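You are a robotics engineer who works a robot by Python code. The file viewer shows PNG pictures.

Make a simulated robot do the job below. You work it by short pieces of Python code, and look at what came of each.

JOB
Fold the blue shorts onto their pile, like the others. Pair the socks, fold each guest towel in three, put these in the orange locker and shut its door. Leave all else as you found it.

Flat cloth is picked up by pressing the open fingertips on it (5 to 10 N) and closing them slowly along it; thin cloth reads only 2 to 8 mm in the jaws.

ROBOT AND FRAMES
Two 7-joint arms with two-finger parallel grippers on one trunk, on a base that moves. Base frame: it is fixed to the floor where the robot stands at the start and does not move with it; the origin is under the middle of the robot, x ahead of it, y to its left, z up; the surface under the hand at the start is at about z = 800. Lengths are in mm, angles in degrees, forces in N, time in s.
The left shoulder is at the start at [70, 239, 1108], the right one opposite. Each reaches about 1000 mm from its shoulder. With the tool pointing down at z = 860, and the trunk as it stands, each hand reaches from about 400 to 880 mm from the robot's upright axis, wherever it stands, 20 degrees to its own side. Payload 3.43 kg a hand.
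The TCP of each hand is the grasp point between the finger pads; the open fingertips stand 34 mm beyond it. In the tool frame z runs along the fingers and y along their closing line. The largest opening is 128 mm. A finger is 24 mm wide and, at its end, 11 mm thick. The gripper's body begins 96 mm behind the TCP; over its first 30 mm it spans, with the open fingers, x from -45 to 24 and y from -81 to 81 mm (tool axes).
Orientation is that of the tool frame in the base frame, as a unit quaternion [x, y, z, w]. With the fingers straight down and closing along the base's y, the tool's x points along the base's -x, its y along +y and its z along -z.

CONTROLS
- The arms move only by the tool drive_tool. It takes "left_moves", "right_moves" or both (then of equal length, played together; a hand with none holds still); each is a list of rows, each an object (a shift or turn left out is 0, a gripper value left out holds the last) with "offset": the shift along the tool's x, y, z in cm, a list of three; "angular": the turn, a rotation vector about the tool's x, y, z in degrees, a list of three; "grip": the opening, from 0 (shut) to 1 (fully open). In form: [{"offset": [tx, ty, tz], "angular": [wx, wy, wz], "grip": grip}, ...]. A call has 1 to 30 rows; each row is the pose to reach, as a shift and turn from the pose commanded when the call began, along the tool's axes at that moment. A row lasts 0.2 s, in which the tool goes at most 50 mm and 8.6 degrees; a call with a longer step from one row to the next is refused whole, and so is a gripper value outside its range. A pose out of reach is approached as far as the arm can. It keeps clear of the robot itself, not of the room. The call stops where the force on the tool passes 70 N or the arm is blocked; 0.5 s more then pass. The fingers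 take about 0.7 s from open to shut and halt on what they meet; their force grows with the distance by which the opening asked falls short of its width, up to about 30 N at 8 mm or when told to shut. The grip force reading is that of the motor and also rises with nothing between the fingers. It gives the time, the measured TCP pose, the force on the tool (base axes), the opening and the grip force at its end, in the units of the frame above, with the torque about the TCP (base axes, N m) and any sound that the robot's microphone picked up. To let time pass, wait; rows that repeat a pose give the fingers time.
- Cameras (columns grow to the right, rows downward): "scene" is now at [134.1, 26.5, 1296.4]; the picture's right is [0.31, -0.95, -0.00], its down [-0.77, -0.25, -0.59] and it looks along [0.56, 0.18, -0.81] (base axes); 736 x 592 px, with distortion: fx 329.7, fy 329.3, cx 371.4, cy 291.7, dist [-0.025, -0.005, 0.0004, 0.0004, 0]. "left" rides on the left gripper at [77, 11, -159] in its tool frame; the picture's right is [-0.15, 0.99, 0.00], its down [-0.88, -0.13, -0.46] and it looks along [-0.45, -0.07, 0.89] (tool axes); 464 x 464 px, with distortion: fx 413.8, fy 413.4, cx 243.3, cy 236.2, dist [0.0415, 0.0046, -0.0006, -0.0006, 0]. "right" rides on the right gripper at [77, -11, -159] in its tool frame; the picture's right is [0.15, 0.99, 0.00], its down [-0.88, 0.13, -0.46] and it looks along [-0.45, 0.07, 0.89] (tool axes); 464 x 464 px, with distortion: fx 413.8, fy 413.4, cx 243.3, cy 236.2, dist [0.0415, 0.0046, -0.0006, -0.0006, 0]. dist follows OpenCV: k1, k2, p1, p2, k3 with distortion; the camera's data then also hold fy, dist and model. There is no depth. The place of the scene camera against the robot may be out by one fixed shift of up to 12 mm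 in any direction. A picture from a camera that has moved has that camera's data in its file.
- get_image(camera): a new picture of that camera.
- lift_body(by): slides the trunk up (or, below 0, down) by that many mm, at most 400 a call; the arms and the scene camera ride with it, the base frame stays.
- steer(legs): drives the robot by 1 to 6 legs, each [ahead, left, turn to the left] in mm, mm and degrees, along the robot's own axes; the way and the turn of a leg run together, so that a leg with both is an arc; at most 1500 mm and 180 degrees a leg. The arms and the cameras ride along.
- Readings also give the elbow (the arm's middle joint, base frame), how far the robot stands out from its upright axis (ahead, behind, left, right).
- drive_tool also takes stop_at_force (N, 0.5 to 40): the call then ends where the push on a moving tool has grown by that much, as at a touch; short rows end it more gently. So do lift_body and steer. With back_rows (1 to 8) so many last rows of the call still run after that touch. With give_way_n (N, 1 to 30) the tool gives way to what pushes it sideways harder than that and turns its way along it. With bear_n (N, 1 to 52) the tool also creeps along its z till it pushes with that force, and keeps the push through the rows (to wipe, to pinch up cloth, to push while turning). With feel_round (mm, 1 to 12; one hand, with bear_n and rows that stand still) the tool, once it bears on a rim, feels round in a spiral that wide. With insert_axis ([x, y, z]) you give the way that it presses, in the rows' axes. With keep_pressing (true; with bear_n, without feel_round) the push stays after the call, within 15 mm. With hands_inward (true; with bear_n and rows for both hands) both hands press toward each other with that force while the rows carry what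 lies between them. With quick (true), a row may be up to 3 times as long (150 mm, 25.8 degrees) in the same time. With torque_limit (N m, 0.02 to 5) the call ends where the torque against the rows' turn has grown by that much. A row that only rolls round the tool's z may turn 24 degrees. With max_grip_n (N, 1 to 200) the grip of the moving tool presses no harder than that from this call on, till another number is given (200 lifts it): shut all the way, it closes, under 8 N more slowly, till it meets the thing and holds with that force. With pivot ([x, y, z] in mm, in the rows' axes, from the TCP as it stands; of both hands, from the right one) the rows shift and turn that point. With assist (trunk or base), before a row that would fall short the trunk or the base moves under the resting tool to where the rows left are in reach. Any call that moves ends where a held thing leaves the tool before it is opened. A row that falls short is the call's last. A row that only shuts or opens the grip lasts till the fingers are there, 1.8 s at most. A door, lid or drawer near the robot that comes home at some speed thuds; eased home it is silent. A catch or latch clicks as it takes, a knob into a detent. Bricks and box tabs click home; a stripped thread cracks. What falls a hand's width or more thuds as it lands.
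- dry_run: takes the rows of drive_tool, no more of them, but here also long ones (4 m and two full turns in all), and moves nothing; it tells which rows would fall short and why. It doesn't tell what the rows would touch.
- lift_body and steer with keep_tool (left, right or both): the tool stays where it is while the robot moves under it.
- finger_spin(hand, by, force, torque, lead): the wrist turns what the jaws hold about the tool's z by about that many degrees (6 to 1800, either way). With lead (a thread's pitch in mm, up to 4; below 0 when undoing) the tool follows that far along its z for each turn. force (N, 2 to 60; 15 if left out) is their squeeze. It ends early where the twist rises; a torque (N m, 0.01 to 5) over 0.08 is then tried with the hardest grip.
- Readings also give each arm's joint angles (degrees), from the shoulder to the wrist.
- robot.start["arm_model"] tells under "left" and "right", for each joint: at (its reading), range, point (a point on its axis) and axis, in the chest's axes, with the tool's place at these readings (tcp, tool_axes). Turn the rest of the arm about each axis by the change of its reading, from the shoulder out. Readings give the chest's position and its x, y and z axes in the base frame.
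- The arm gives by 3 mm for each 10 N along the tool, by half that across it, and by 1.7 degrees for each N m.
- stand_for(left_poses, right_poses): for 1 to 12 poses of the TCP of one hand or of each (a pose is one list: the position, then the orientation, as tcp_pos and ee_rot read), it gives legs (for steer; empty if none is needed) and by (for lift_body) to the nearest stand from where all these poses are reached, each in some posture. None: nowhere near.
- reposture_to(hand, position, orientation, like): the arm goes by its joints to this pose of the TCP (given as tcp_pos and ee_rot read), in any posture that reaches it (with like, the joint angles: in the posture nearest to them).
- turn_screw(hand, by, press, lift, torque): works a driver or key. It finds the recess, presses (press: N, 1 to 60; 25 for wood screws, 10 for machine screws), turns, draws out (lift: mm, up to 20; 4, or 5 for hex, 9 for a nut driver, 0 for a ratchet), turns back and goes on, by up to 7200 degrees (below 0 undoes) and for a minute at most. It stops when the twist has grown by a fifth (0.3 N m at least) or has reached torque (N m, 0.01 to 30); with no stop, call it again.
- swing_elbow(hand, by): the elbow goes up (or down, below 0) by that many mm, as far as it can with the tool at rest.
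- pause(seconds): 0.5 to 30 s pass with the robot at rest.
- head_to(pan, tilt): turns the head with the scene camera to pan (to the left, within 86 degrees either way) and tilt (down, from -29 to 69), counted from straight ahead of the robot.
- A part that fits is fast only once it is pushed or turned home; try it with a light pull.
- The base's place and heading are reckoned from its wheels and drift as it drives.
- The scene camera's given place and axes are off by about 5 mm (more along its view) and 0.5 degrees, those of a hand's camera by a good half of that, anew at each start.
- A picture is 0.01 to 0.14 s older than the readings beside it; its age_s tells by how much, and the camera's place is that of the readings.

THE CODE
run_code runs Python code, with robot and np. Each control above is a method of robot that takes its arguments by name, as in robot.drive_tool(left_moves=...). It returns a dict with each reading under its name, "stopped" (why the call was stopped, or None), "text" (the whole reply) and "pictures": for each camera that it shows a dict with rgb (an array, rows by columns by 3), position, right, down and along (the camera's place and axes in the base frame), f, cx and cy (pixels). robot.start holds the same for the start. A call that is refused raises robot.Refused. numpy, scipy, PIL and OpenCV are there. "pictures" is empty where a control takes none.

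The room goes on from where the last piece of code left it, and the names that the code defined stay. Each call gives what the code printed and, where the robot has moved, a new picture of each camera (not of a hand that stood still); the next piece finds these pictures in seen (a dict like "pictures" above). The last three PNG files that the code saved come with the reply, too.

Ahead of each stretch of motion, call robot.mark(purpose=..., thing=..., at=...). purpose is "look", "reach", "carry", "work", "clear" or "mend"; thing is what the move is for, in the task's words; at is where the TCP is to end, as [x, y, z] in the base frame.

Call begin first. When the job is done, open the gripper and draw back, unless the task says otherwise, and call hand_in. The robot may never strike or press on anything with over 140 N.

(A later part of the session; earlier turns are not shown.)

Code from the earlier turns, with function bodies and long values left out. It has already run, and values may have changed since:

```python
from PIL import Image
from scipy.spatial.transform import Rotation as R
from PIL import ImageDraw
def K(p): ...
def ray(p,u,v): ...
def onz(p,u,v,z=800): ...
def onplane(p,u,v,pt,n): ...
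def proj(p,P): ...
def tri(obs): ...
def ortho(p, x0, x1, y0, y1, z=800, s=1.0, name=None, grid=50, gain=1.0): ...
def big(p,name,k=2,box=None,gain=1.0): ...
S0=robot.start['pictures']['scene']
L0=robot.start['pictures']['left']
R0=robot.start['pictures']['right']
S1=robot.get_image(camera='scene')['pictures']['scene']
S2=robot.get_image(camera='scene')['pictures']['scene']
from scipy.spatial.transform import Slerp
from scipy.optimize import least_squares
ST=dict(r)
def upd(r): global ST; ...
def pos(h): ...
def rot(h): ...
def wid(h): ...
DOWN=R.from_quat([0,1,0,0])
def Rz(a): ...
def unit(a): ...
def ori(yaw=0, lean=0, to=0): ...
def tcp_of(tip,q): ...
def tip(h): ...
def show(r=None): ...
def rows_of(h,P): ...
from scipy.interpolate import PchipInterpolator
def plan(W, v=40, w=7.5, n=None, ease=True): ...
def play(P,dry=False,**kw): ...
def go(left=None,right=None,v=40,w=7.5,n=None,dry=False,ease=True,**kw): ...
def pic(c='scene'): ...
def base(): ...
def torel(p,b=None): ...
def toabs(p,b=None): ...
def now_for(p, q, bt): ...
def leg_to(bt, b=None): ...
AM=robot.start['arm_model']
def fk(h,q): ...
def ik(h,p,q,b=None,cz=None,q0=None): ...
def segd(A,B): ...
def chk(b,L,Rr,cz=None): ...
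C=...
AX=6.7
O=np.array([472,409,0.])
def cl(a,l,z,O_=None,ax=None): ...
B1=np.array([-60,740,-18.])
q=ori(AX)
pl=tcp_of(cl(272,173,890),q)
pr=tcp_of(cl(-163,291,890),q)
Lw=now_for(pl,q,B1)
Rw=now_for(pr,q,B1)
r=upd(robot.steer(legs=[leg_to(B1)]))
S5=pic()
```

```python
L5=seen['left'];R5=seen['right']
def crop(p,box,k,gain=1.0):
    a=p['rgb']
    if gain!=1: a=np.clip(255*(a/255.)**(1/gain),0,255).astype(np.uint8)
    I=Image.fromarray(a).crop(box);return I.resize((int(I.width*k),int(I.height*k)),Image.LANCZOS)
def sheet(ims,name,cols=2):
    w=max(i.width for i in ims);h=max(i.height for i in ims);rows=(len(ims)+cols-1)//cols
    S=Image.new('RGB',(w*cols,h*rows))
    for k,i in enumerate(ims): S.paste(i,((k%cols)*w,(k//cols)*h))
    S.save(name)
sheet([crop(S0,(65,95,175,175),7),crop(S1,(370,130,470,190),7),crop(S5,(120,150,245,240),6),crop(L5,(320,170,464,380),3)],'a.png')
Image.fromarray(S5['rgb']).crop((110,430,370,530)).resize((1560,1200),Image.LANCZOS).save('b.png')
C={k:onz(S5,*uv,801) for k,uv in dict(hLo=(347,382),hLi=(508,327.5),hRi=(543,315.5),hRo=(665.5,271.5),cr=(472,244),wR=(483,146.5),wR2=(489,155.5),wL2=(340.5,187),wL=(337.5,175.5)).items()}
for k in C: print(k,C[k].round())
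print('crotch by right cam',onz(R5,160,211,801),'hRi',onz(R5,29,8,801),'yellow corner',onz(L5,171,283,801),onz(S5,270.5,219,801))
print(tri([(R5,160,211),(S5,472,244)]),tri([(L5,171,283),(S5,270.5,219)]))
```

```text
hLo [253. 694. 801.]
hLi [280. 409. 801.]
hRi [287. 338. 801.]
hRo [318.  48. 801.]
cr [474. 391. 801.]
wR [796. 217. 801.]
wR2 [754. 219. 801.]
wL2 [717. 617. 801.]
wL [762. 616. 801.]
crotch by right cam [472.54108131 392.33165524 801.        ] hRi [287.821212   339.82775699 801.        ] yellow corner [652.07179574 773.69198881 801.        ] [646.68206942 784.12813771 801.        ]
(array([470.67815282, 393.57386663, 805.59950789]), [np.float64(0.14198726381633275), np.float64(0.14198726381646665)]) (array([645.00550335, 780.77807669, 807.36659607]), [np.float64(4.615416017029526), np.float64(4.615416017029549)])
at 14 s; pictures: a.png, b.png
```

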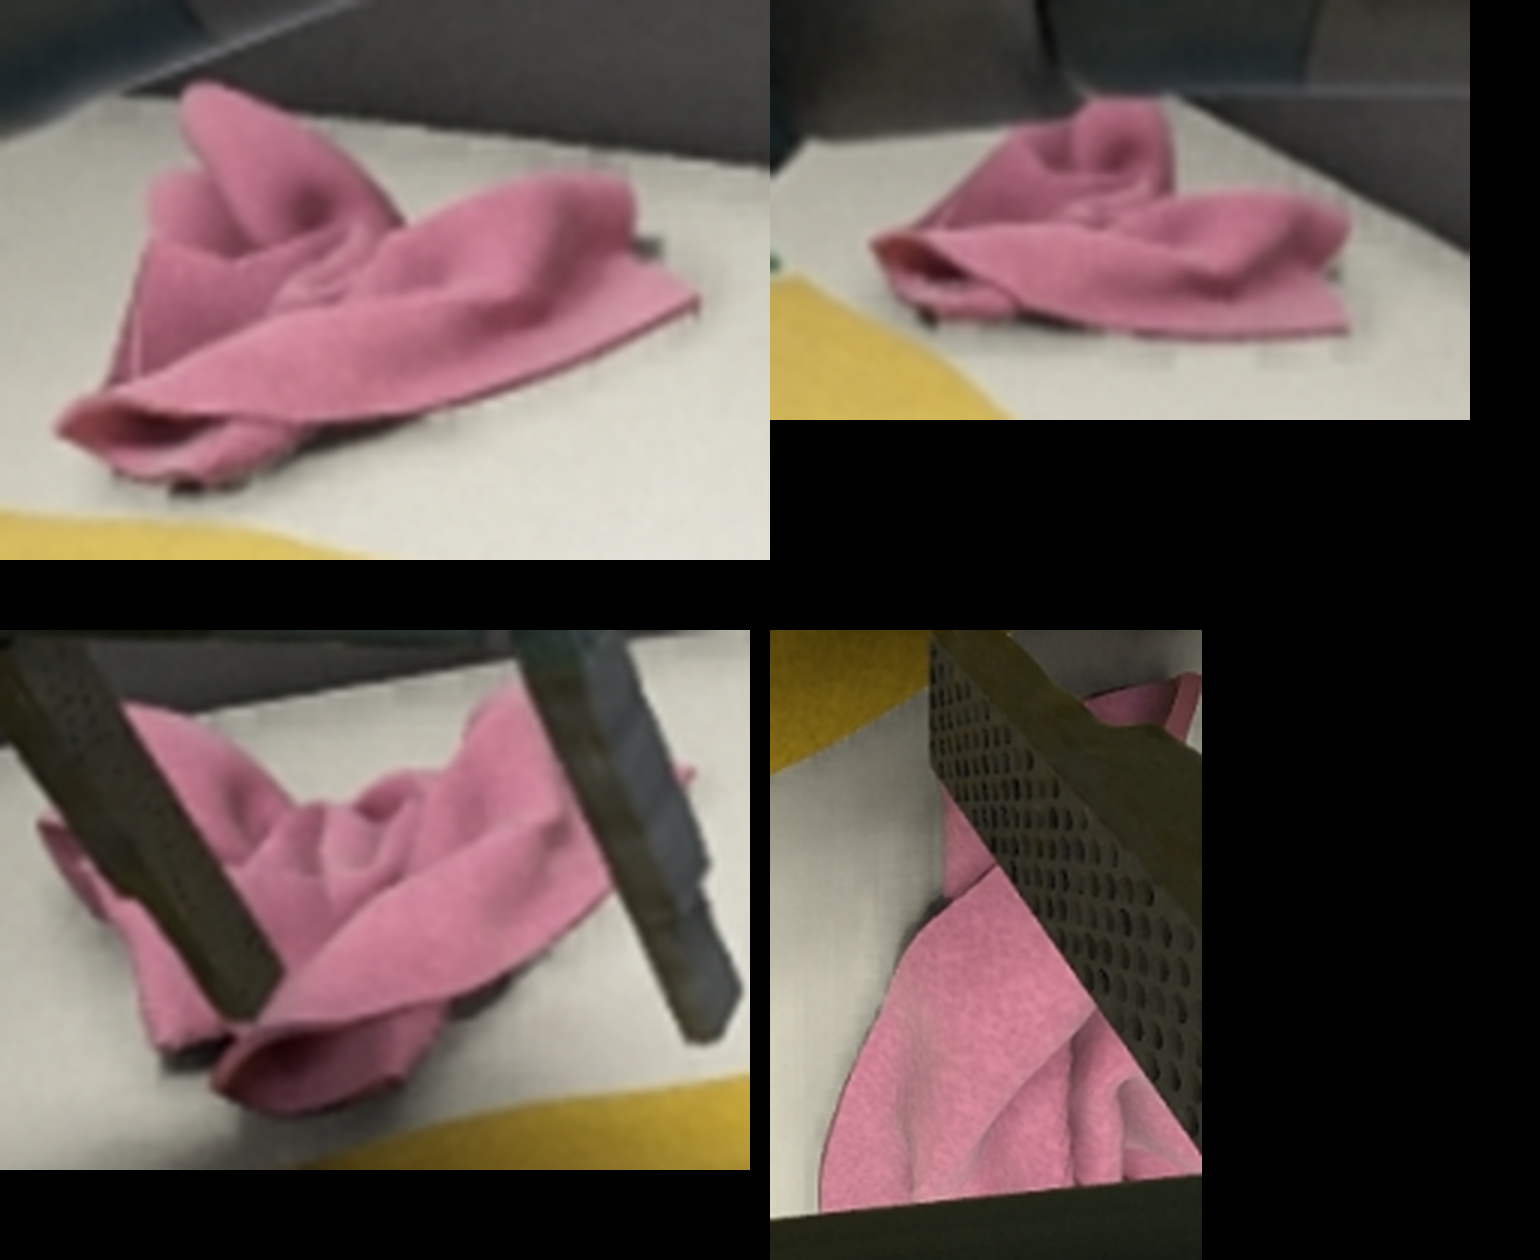

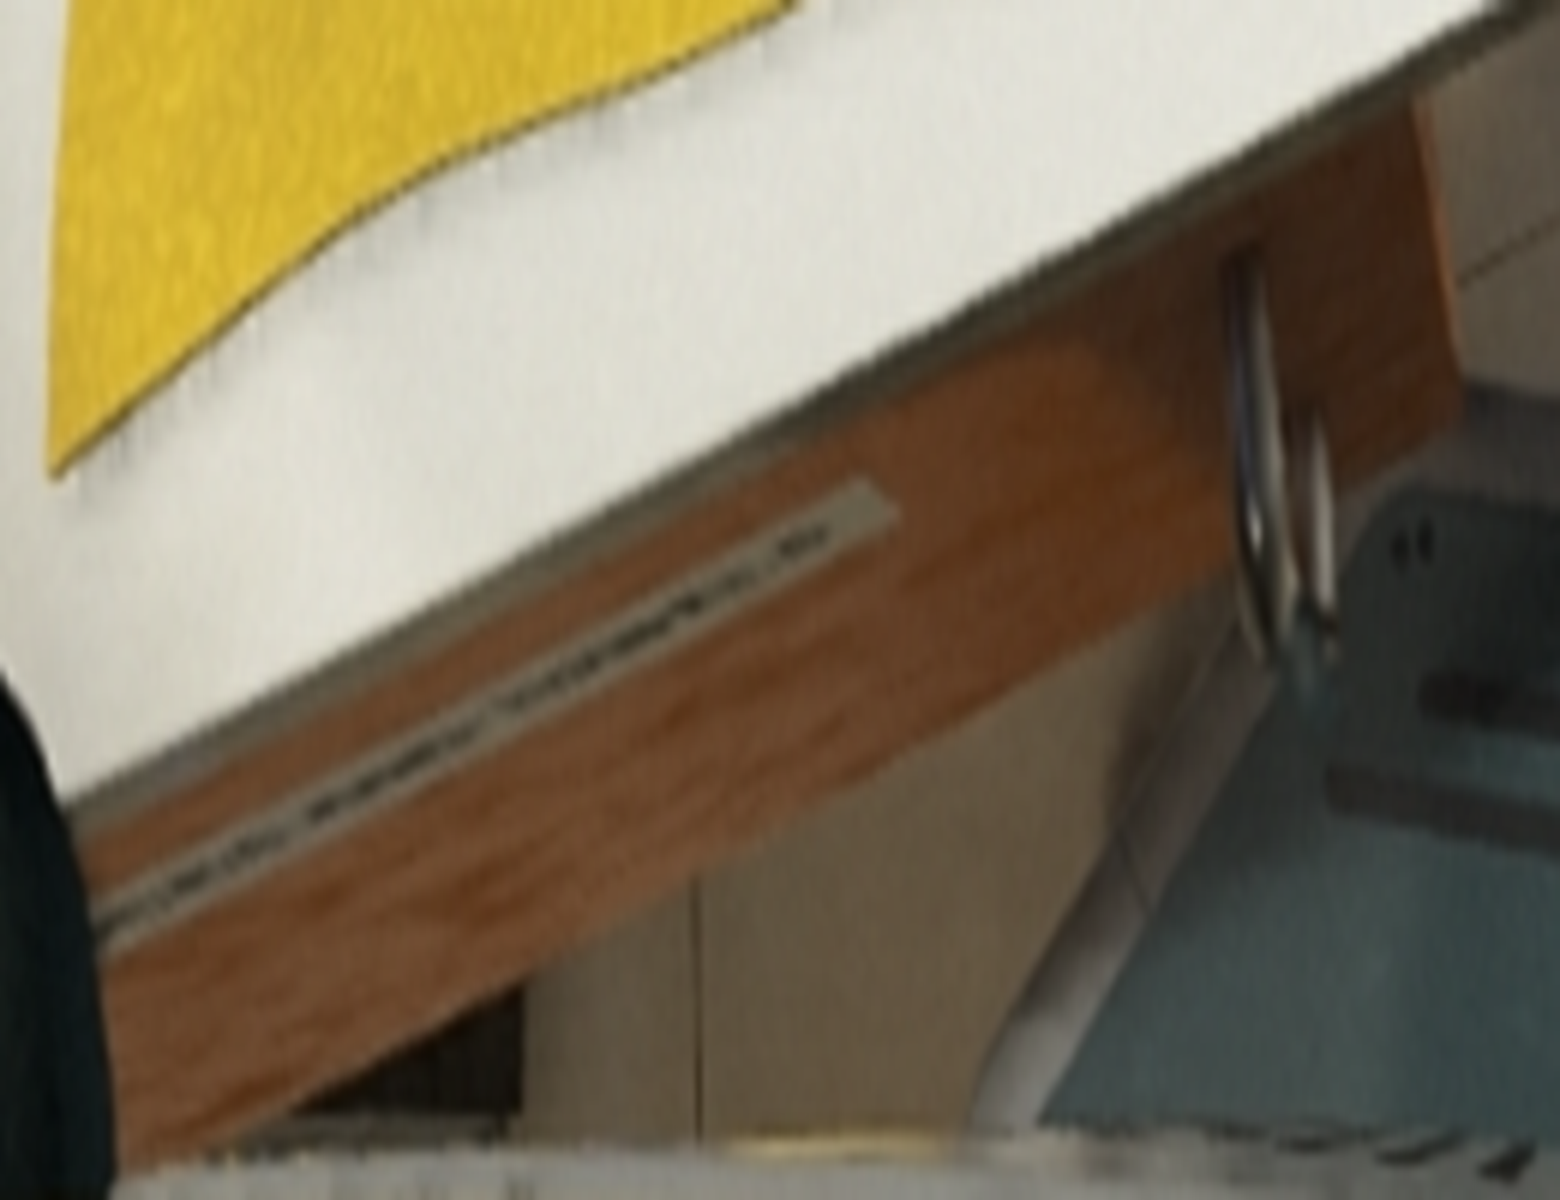

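```python
def tips(h,r=None):
    r=r or ST;p=np.array(r[h+'_tcp_pos']);q=R.from_quat(r[h+'_ee_rot']);w=r[h+'_gripper_width']/2
    return p+q.apply([[x,s*(w+t),34] for s in(1,-1) for x in(12,-12) for t in(0,11)])
def marked(p,pts,box,k,gain=1.3):
    I=crop(p,box,k,gain);d=ImageDraw.Draw(I)
    for u,v in proj(p,pts):
        x=(u+.5-box[0])*k;y=(v+.5-box[1])*k;d.ellipse([x-2,y-2,x+2,y+2],fill=(255,0,0))
    return I
A=np.vstack([tips('left'),tips('right')])
sheet([marked(S5,A,(140,180,260,230),6),marked(S5,A,(400,170,530,220),6),marked(S0,np.vstack([tips('left',robot.start),tips('right',robot.start)]),(210,170,330,225),6),marked(S0,np.vstack([tips('left',robot.start),tips('right',robot.start)]),(470,195,610,255),5.5)],'a.png')
sheet([marked(L5,A,(60,150,440,280),4),marked(R5,A,(60,140,440,270),4)],'b.png',cols=1)
```

```text
at 14 s; pictures: a.png, b.png
```

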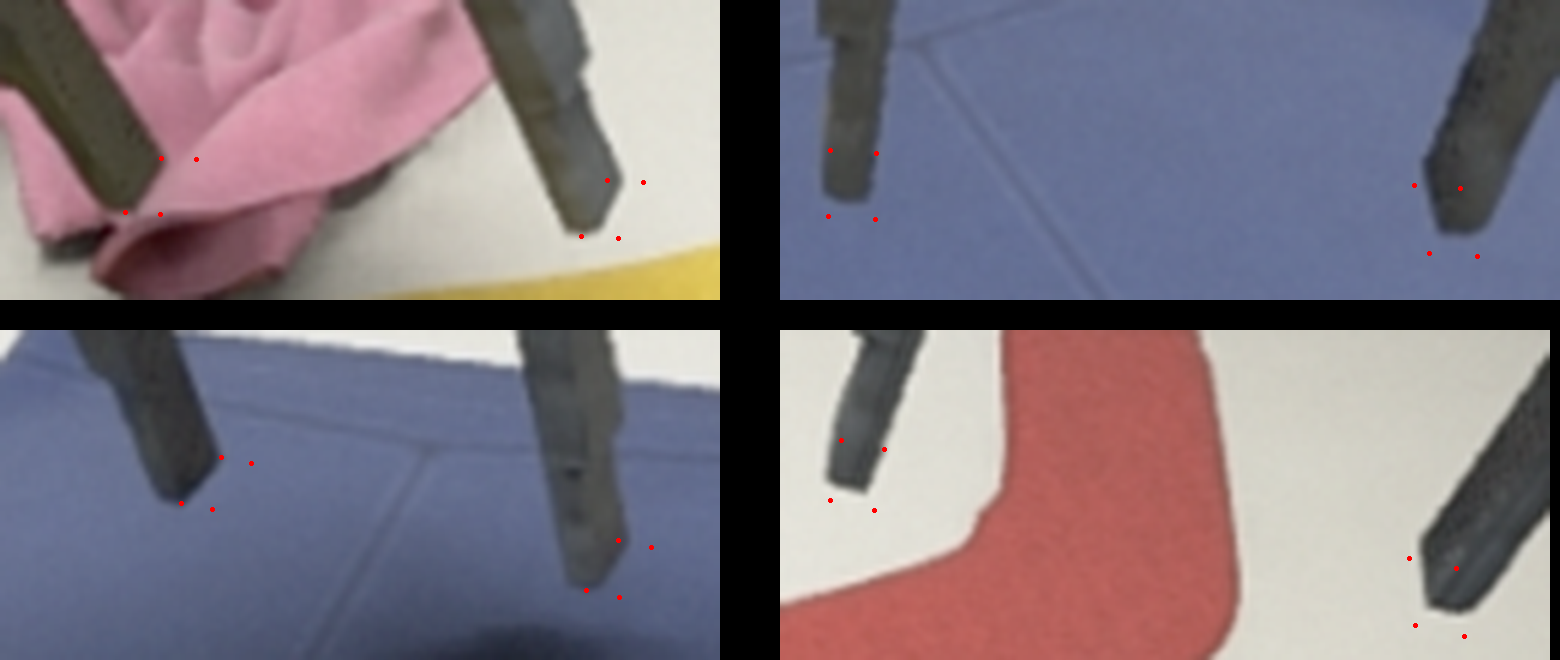

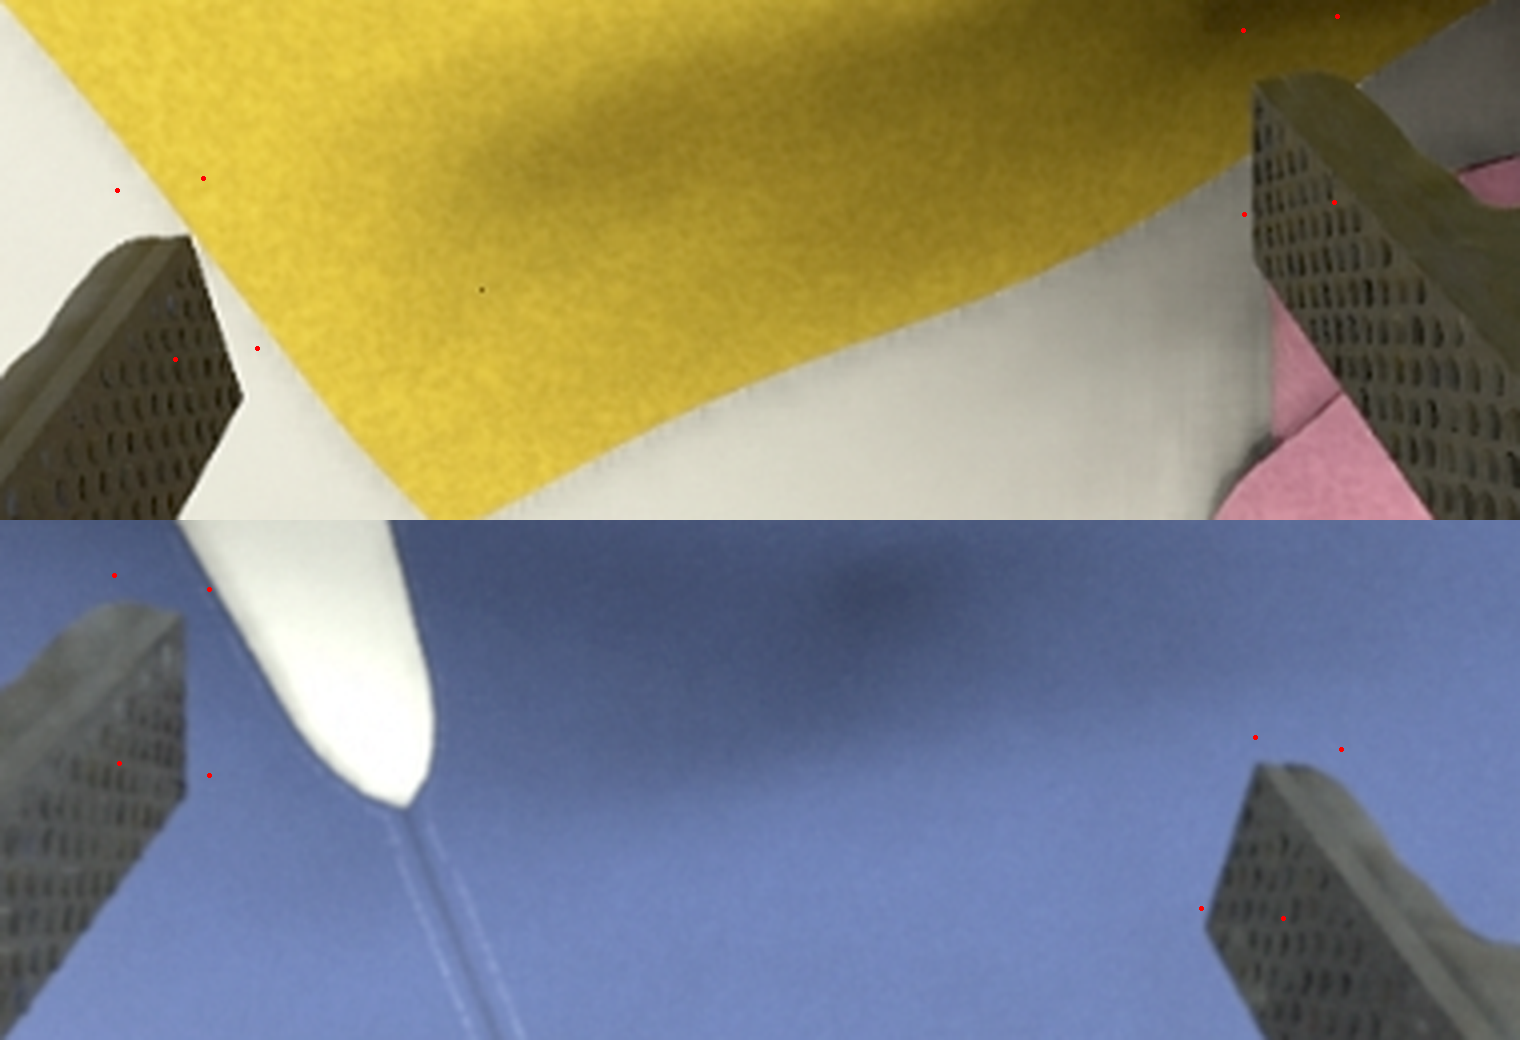

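```python
def corr(p,x):
    M=np.array([p['right'],p['down'],p['along']]).T
    M2=M@R.from_rotvec(np.radians(x[3:])).as_matrix()
    o=dict(p);o['position']=np.array(p['position'])+M@x[:3];o['right'],o['down'],o['along']=M2.T
    return o
def fpt(h,s,x,t,r=None):
    r=r or ST;return np.array(r[h+'_tcp_pos'])+R.from_quat(r[h+'_ee_rot']).apply([x,s*(r[h+'_gripper_width']/2+t),34])
s0=robot.start
OBS={'scene':[],'left':[],'right':[]}
def add(c,p,X,d): OBS[c].append((p,X,proj(p,X)[0]-np.array(d)))
for p,rr,ds in((S5,ST,[(5.3,.2),(2.8,.8),(.9,2.8),(-1,3.5)]),(S0,s0,[(5,.7),(3.2,1.2),(1.1,3.1),(-1.8,3.8)])):
    for (h,s),d in zip([('left',1),('left',-1),('right',1),('right',-1)],ds): add('scene',p,fpt(h,s,12,3,rr),d)
for (s,x),d in zip([(-1,12),(-1,-12),(1,12),(1,-12)],[(3.2,-14.7),(3.2,-12.5),(-2.7,-13.2),(-2.2,-12)]): add('left',L5,fpt('left',s,x,0),d)
for (s,x),d in zip([(-1,12),(-1,-12),(1,12),(1,-12)],[(6.5,-5.7),(5.7,-5.5),(-.7,-7),(-1.2,-4.7)]): add('right',R5,fpt('right',s,x,0),d)
PAIRS=[[('scene',S5,472,244),('right',R5,160,211)],[('scene',S5,543,315.5),('right',R5,29,8)],[('scene',S5,270.5,219),('left',L5,171,283)],[('scene',S0,241.5,260.5),('left',L0,320,19)],[('scene',S0,431,265),('scene',S2,247,292.5),('right',R0,363,206)]]
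def res(x):
    X=dict(scene=x[:6],left=x[6:12],right=x[12:18]);o=[]
    for c in OBS:
        for p,P,uv in OBS[c]: o+=list((proj(corr(p,X[c]),P)[0]-uv)/(0.8 if c=='scene' else 1.5))
    for pr in PAIRS:
        P=np.array([onz(corr(p,X[c]),u,v,x[18]) for c,p,u,v in pr]);o+=list(((P-P.mean(0))[:,:2]/1.2).ravel())
    o+=list(x[:6]/[7,7,9,.5,.5,.5])+list(x[6:12]/[3,3,4,.3,.3,.3])+list(x[12:18]/[3,3,4,.3,.3,.3])+[(x[18]-802)/4]
    return np.array(o)
s=least_squares(res,np.r_[np.zeros(18),802]);print(s.x.round(2),s.cost);print(s.fun.round(1))
CAL=dict(scene=s.x[:6],left=s.x[6:12],right=s.x[12:18])
def pic(c='scene'): return corr(robot.get_image(camera=c)['pictures'][c],CAL[c])
S5c=corr(S5,CAL['scene']);S0c=corr(S0,CAL['scene'])
C={k:onz(S5c,*uv,802) for k,uv in dict(hLo=(347,382),hLi=(508,327.5),hRi=(543,315.5),hRo=(665.5,271.5),cr=(472,244),wR=(483,146.5),wR2=(489,155.5),wL2=(340.5,187),wL=(337.5,175.5)).items()}
for k in C: print(k,C[k].round())
```

```text
[ 2.1800e+00  2.1300e+00  8.7500e+00  9.0000e-02  3.0000e-02  3.9000e-01
  1.6000e-01 -5.8400e+00  3.7700e+00  2.6000e-01  0.0000e+00  1.1000e-01
  2.1000e+00 -2.8700e+00  4.2200e+00  8.0000e-02 -2.7000e-01 -2.0000e-02
  7.9993e+02] 16.41259745076039
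[ 0.3 -0.3 -1.5 -0.1 -0.9 -0.1 -1.   0.1  1.5 -0.4  0.4 -0.2  1.2  0.1
  0.4  0.4  0.3 -0.9  0.5  0.6 -0.6 -0.4 -0.2  0.5  0.9 -0.4  0.6  0.1
 -0.1 -0.9 -0.6  1.   0.3 -1.1 -0.3  1.1 -0.5 -0.3  0.5  0.3 -0.2 -0.2
  0.2  0.2 -0.3  0.5  0.3 -0.5 -1.2  0.8  0.9 -0.7  0.2 -0.1  0.3  0.3
  1.   0.2  0.1  0.8  0.1 -1.9  0.9  0.9  0.   0.4  0.7 -1.   1.1  0.3
 -0.9 -0.1 -0.5]
hLo [253. 692. 802.]
hLi [279. 412. 802.]
hRi [285. 343. 802.]
hRo [313.  59. 802.]
cr [469. 393. 802.]
wR [783. 220. 802.]
wR2 [742. 223. 802.]
wL2 [710. 613. 802.]
wL [754. 611. 802.]
at 14 s; pictures: none, as the robot has not moved
```

```python
AX=5.4;O=np.array([469,393,0.])
q=ori(AX)
pl=tcp_of(cl(272,166,822),q);pr=tcp_of(cl(-163,287,822),q)
robot.mark(purpose='reach',thing='blue shorts, left waist and hem corners',at=(pl-[0,0,20]).round().tolist())
r=go(left=[(pl+[-10,20,45],q,44),(pl,q,40)],right=[(pr+[10,-15,45],q,44),(pr,q,40)]);show()
def views(name='v.png',k=1.7,gain=1.3):
    global Lp,Rp,Sp
    Lp=pic('left');Rp=pic('right');Sp=pic()
    sheet([crop(Lp,(0,0,464,464),k,gain).rotate(180),crop(Rp,(0,0,464,464),k,gain).rotate(180)],name)
views()
```

```text
t 18.0 stopped None base [-53.0, 736.2, -18.7] chest z 1106.6
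  left tcp [723.5, 584.8, 857.2] tip [723.6 584.8 823.2] z [ 0.  0. -1.] F [0.6, -0.3, 0.1] w 40.2 0.0 q [88, 11, -87, 49, -93, 90, -118] el [506.0, 849.0, 1095.0]
  right tcp [279.3, 663.8, 856.9] tip [279.4 663.8 822.9] z [ 0.  0. -1.] F [0.4, -0.3, 0.1] w 40.2 0.0 q [88, 7, -91, 131, -92, 90, -80] el [332.0, 332.0, 1094.0]
  > left joints allow a turn about the tool's z of: [50.0, -290.0]
  > right joints allow a turn about the tool's z of: [250.0, -90.0]
at 18 s; pictures: scene, right, left, v.png
```

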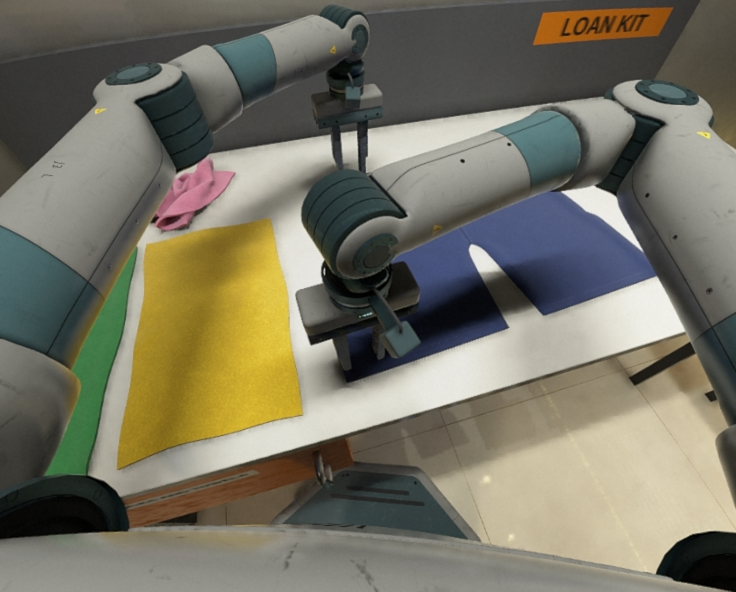

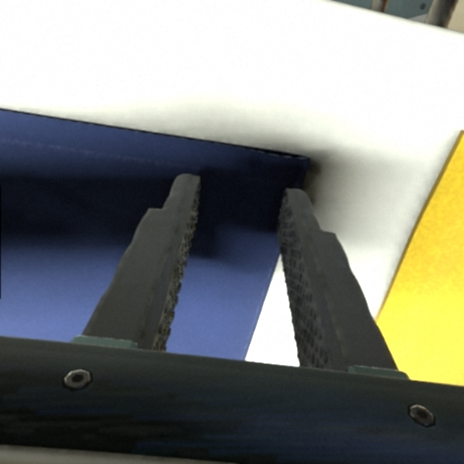

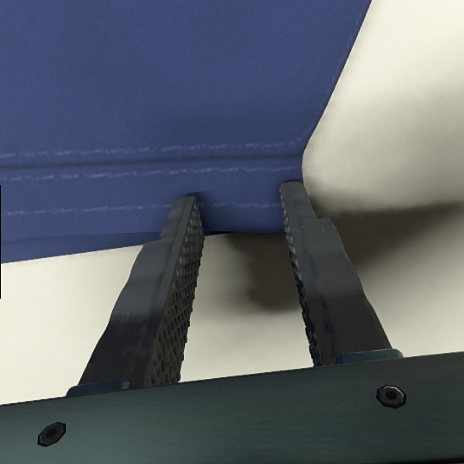

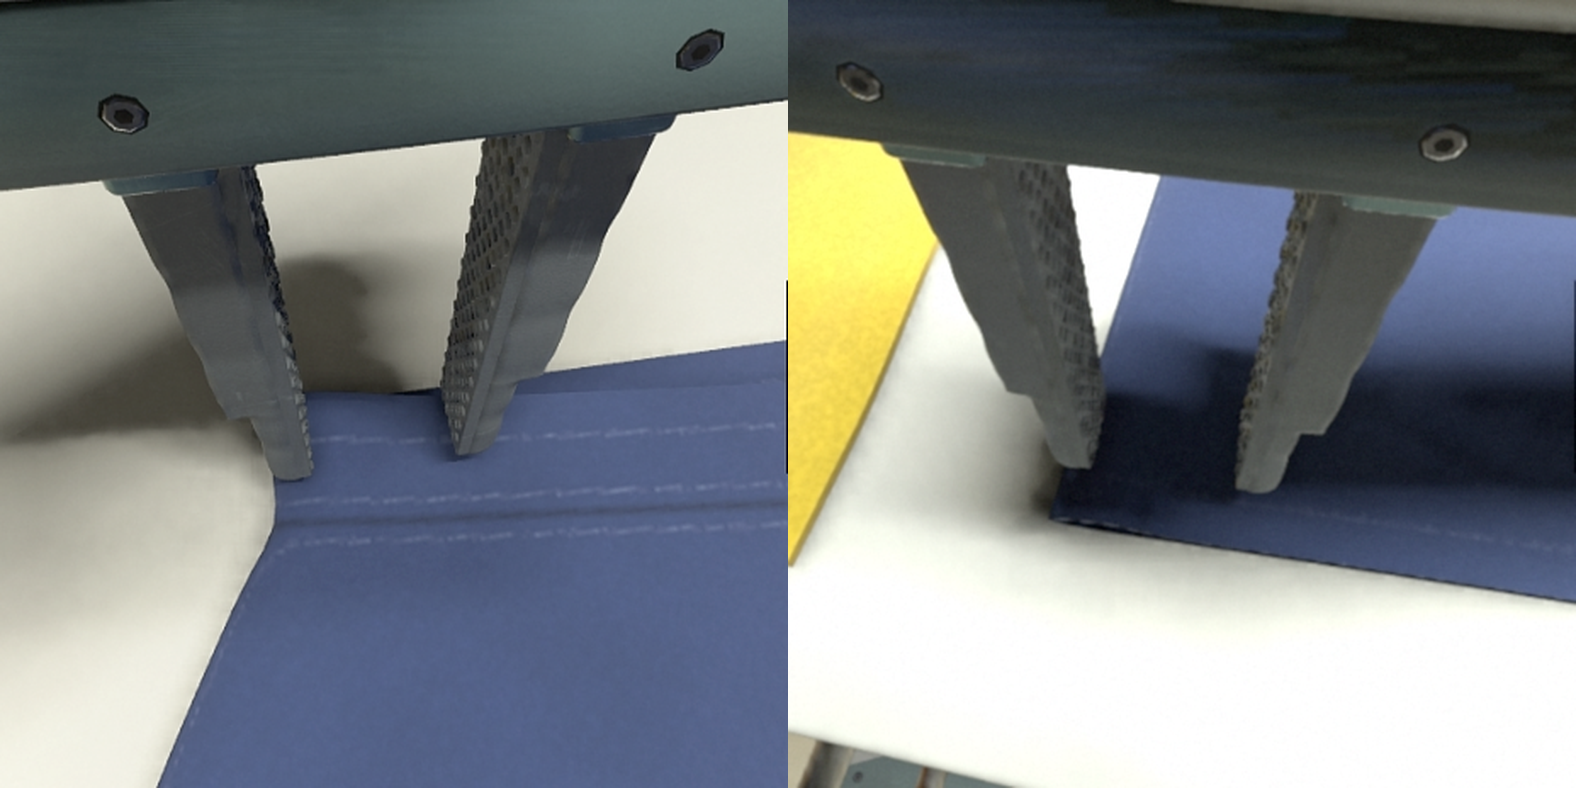

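```python
print('waist seam end',tri([(Lp,303,153),(S5c,340.5,187)]))
print('hem corner',tri([(Rp,310,157),(S5c,347,382)]),onz(Rp,310,157,800))
for z in(800,810,820): print(z,[onz(Lp,u,v,z).round() for u,v in[(303,153),(280,233),(225,232),(0,264),(370,0)]])
sheet([crop(Lp,(150,120,350,280),4,1.6).rotate(180),crop(Rp,(150,120,350,280),4,1.8).rotate(180),crop(S5,(320,160,400,224),10,1.6),crop(Sp,(320,140,400,204),10,1.6)],'a.png')
```

```text
waist seam end (array([699.15534077, 615.3469412 , 810.67820512]), [np.float64(1.1486775088498777), np.float64(1.148677508850057)])
hem corner (array([251.23836572, 692.18458709, 810.19153603]), [np.float64(0.8842100840844109), np.float64(0.8842100840845356)]) [254.57544611 694.91379889 800.        ]
800 [array([703., 618., 800.]), array([748., 605., 800.]), array([746., 574., 800.]), array([760., 442., 800.]), array([636., 646., 800.])]
810 [array([700., 617., 810.]), array([743., 605., 810.]), array([741., 575., 810.]), array([754., 449., 810.]), array([637., 643., 810.])]
820 [array([697., 615., 820.]), array([738., 604., 820.]), array([736., 576., 820.]), array([748., 456., 820.]), array([637., 641., 820.])]
at 18 s; pictures: a.png
```

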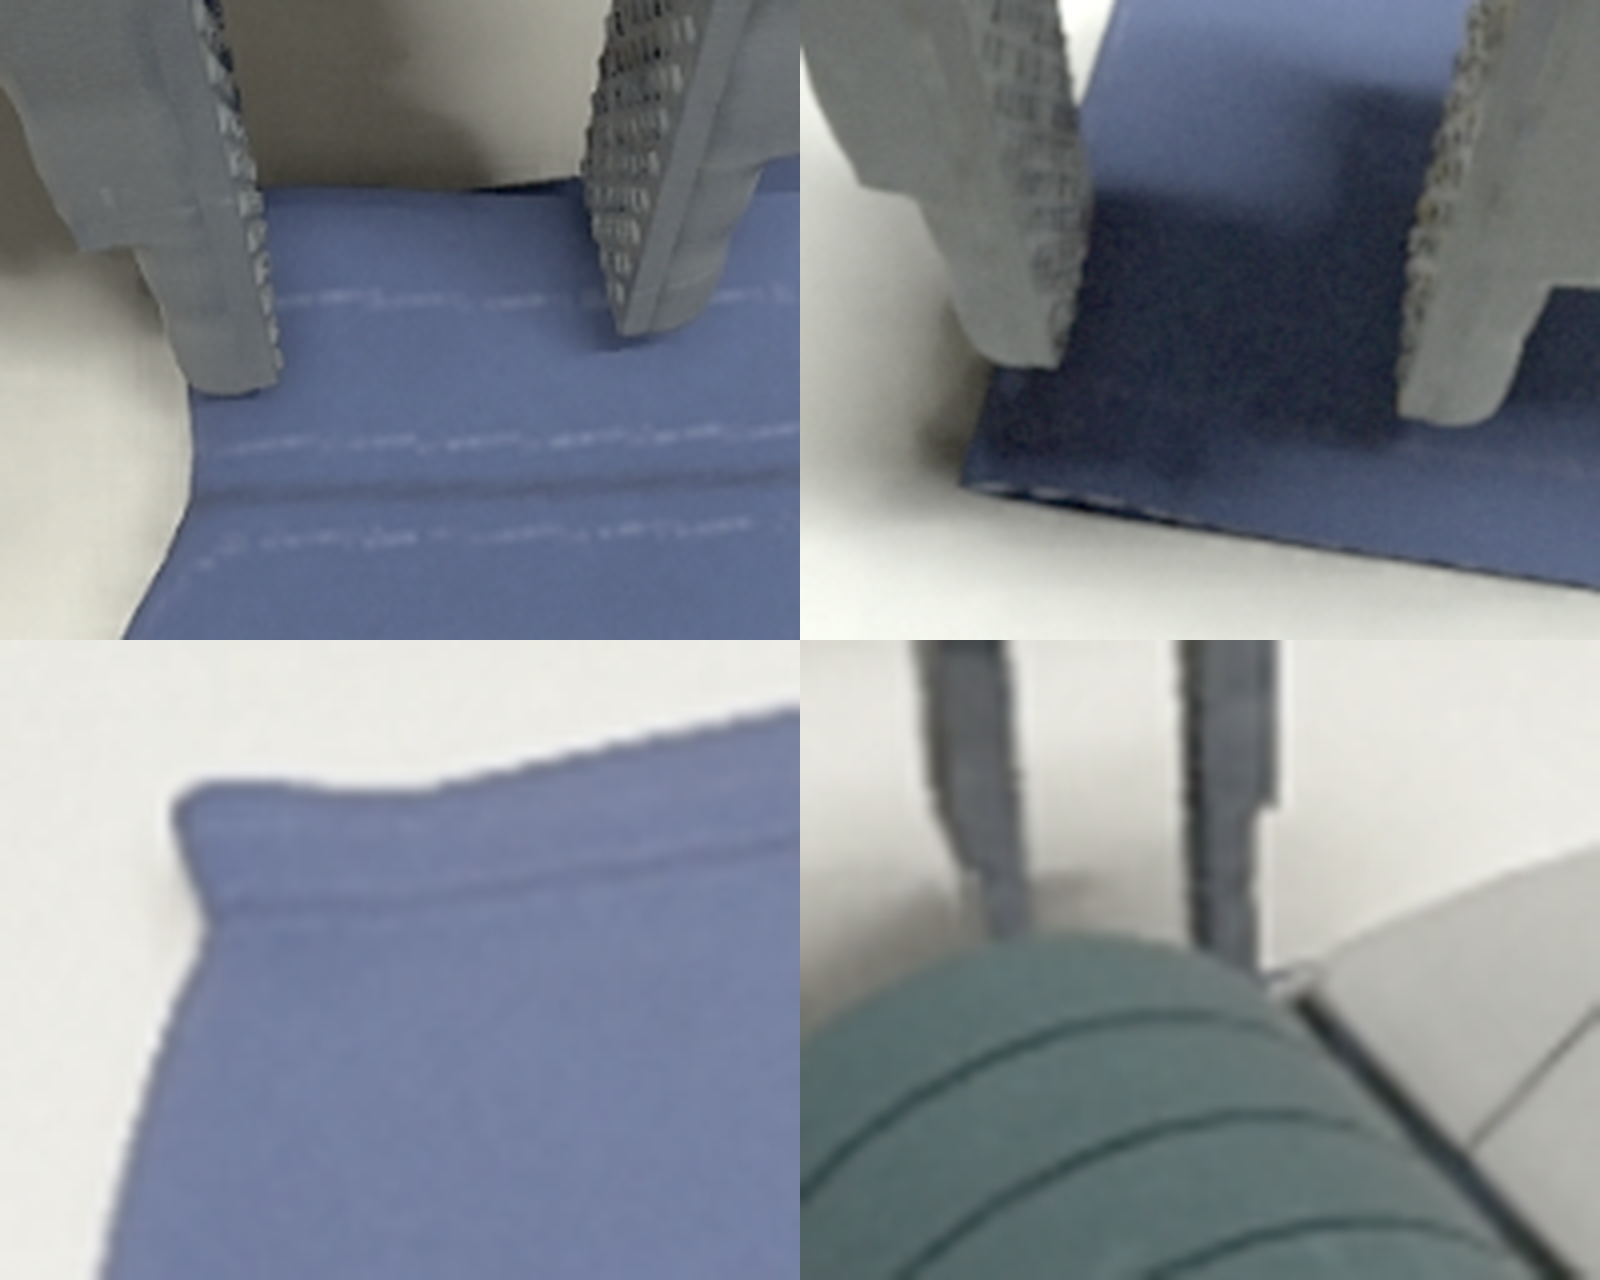

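```python
q=ori(AX)
tl=np.r_[pos('left')[:2]+[-4,0],844];tr=np.r_[pos('right')[:2],844]
go(left=[(tl,q,None)],right=[(tr,q,None)],n=2)
def still(n,g=None): return [dict(offset=[0,0,0],angular=[0,0,0],**({} if g is None else {'grip':float(g[i])/128})) for i in range(n)]
r=upd(robot.drive_tool(left_moves=still(5),right_moves=still(5),bear_n=7));show()
views()
```

```text
t 20.4 stopped None base [-53.0, 736.2, -18.7] chest z 1106.9
  left tcp [719.1, 584.7, 837.8] tip [719.2 584.6 803.8] z [ 0. -0. -1.] F [-0.2, -0.1, 5.6] w 39.9 0.1 q [87, 11, -88, 50, -94, 89, -117] el [506.0, 853.0, 1084.0]
  right tcp [278.6, 663.8, 836.4] tip [278.5 663.7 802.4] z [-0. -0. -1.] F [1.0, -1.1, 9.0] w 40.2 0.1 q [86, 7, -93, 131, -95, 90, -80] el [331.0, 332.0, 1078.0]
  > left joints allow a turn about the tool's z of: [50.0, -290.0]
  > right joints allow a turn about the tool's z of: [250.0, -90.0]
at 20 s; pictures: scene, right, left, v.png
```

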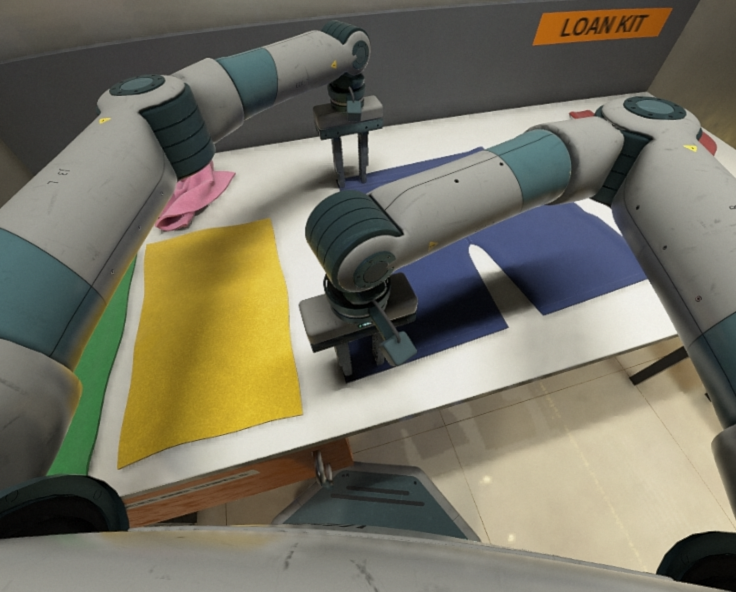

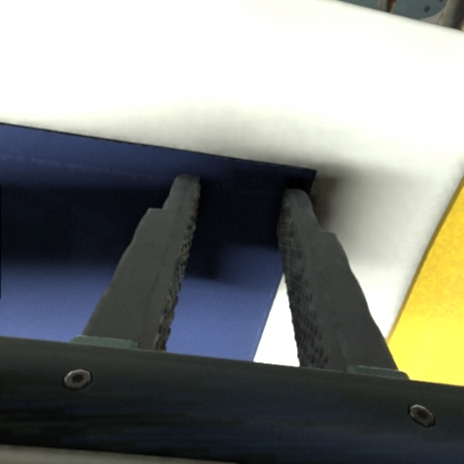

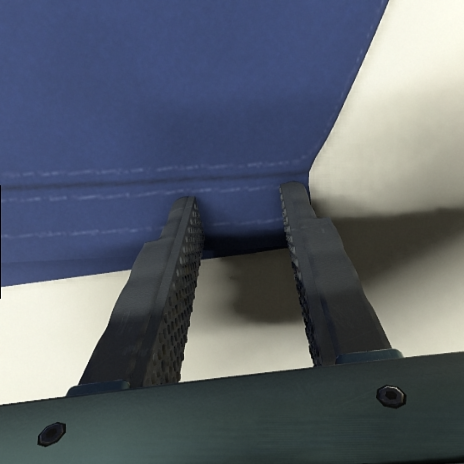

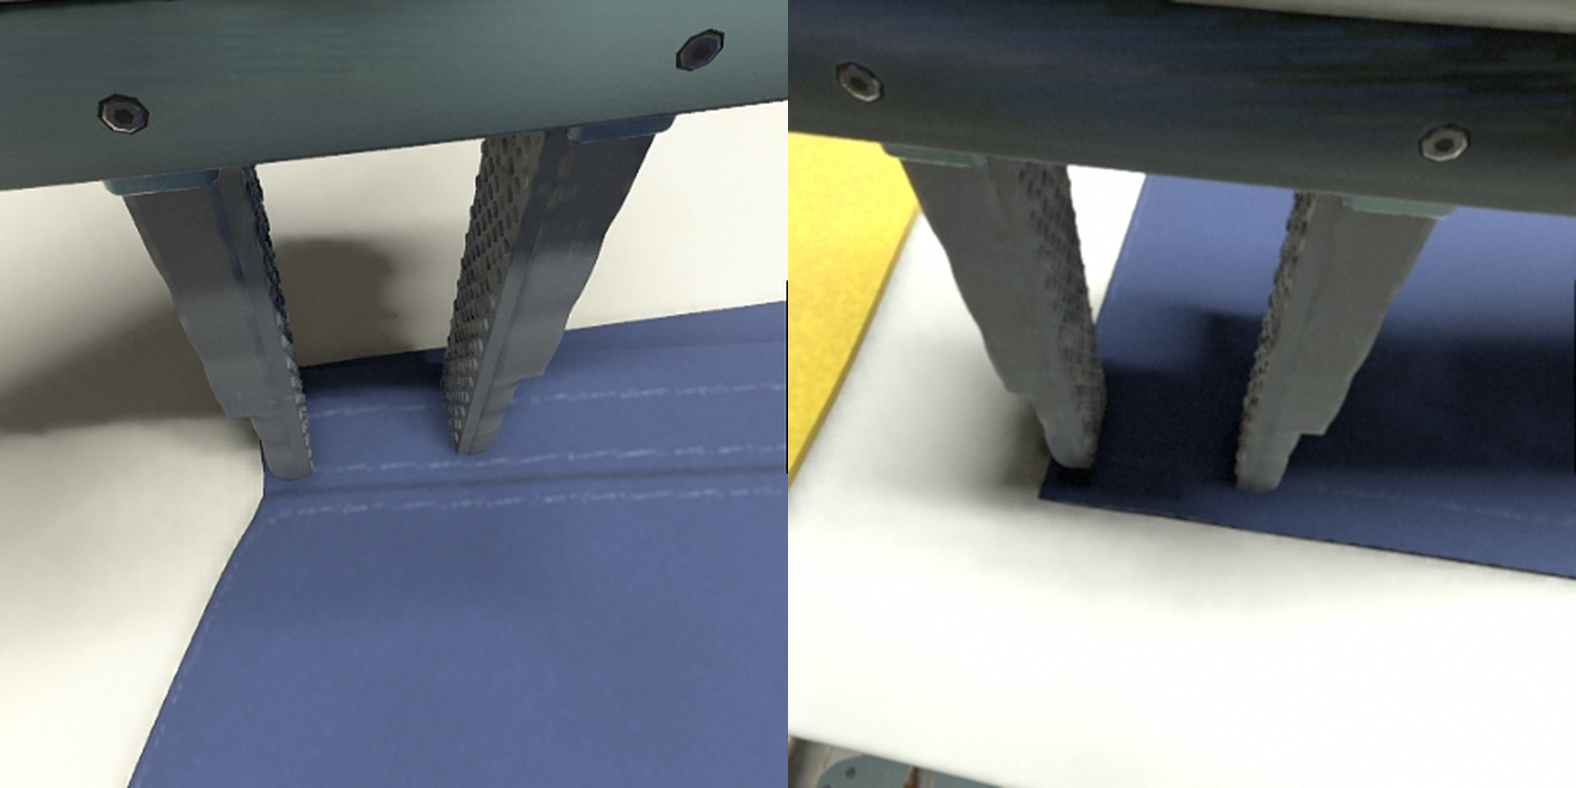

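```python
g=[40,36,31,26,21,16,11,6,0,0]
r=upd(robot.drive_tool(left_moves=still(10,g),right_moves=still(10,g),bear_n=7));show()
views()
```

```text
t 27.5 stopped None base [-53.0, 736.2, -18.7] chest z 1106.6
  left tcp [718.7, 584.3, 837.6] tip [718.7 584.1 803.6] z [ 0.   -0.01 -1.  ] F [-1.0, 0.1, 6.9] w 8.8 28.1 q [87, 11, -88, 50, -94, 89, -117] el [506.0, 852.0, 1084.0]
  right tcp [278.5, 664.1, 836.5] tip [278.6 664.1 802.5] z [ 0.  0. -1.] F [1.2, 0.6, 7.5] w 5.9 3.2 q [86, 7, -93, 131, -95, 90, -80] el [331.0, 332.0, 1078.0]
  > left joints allow a turn about the tool's z of: [50.0, -290.0]
  > right joints allow a turn about the tool's z of: [250.0, -90.0]
at 28 s; pictures: scene, right, left, v.png
```

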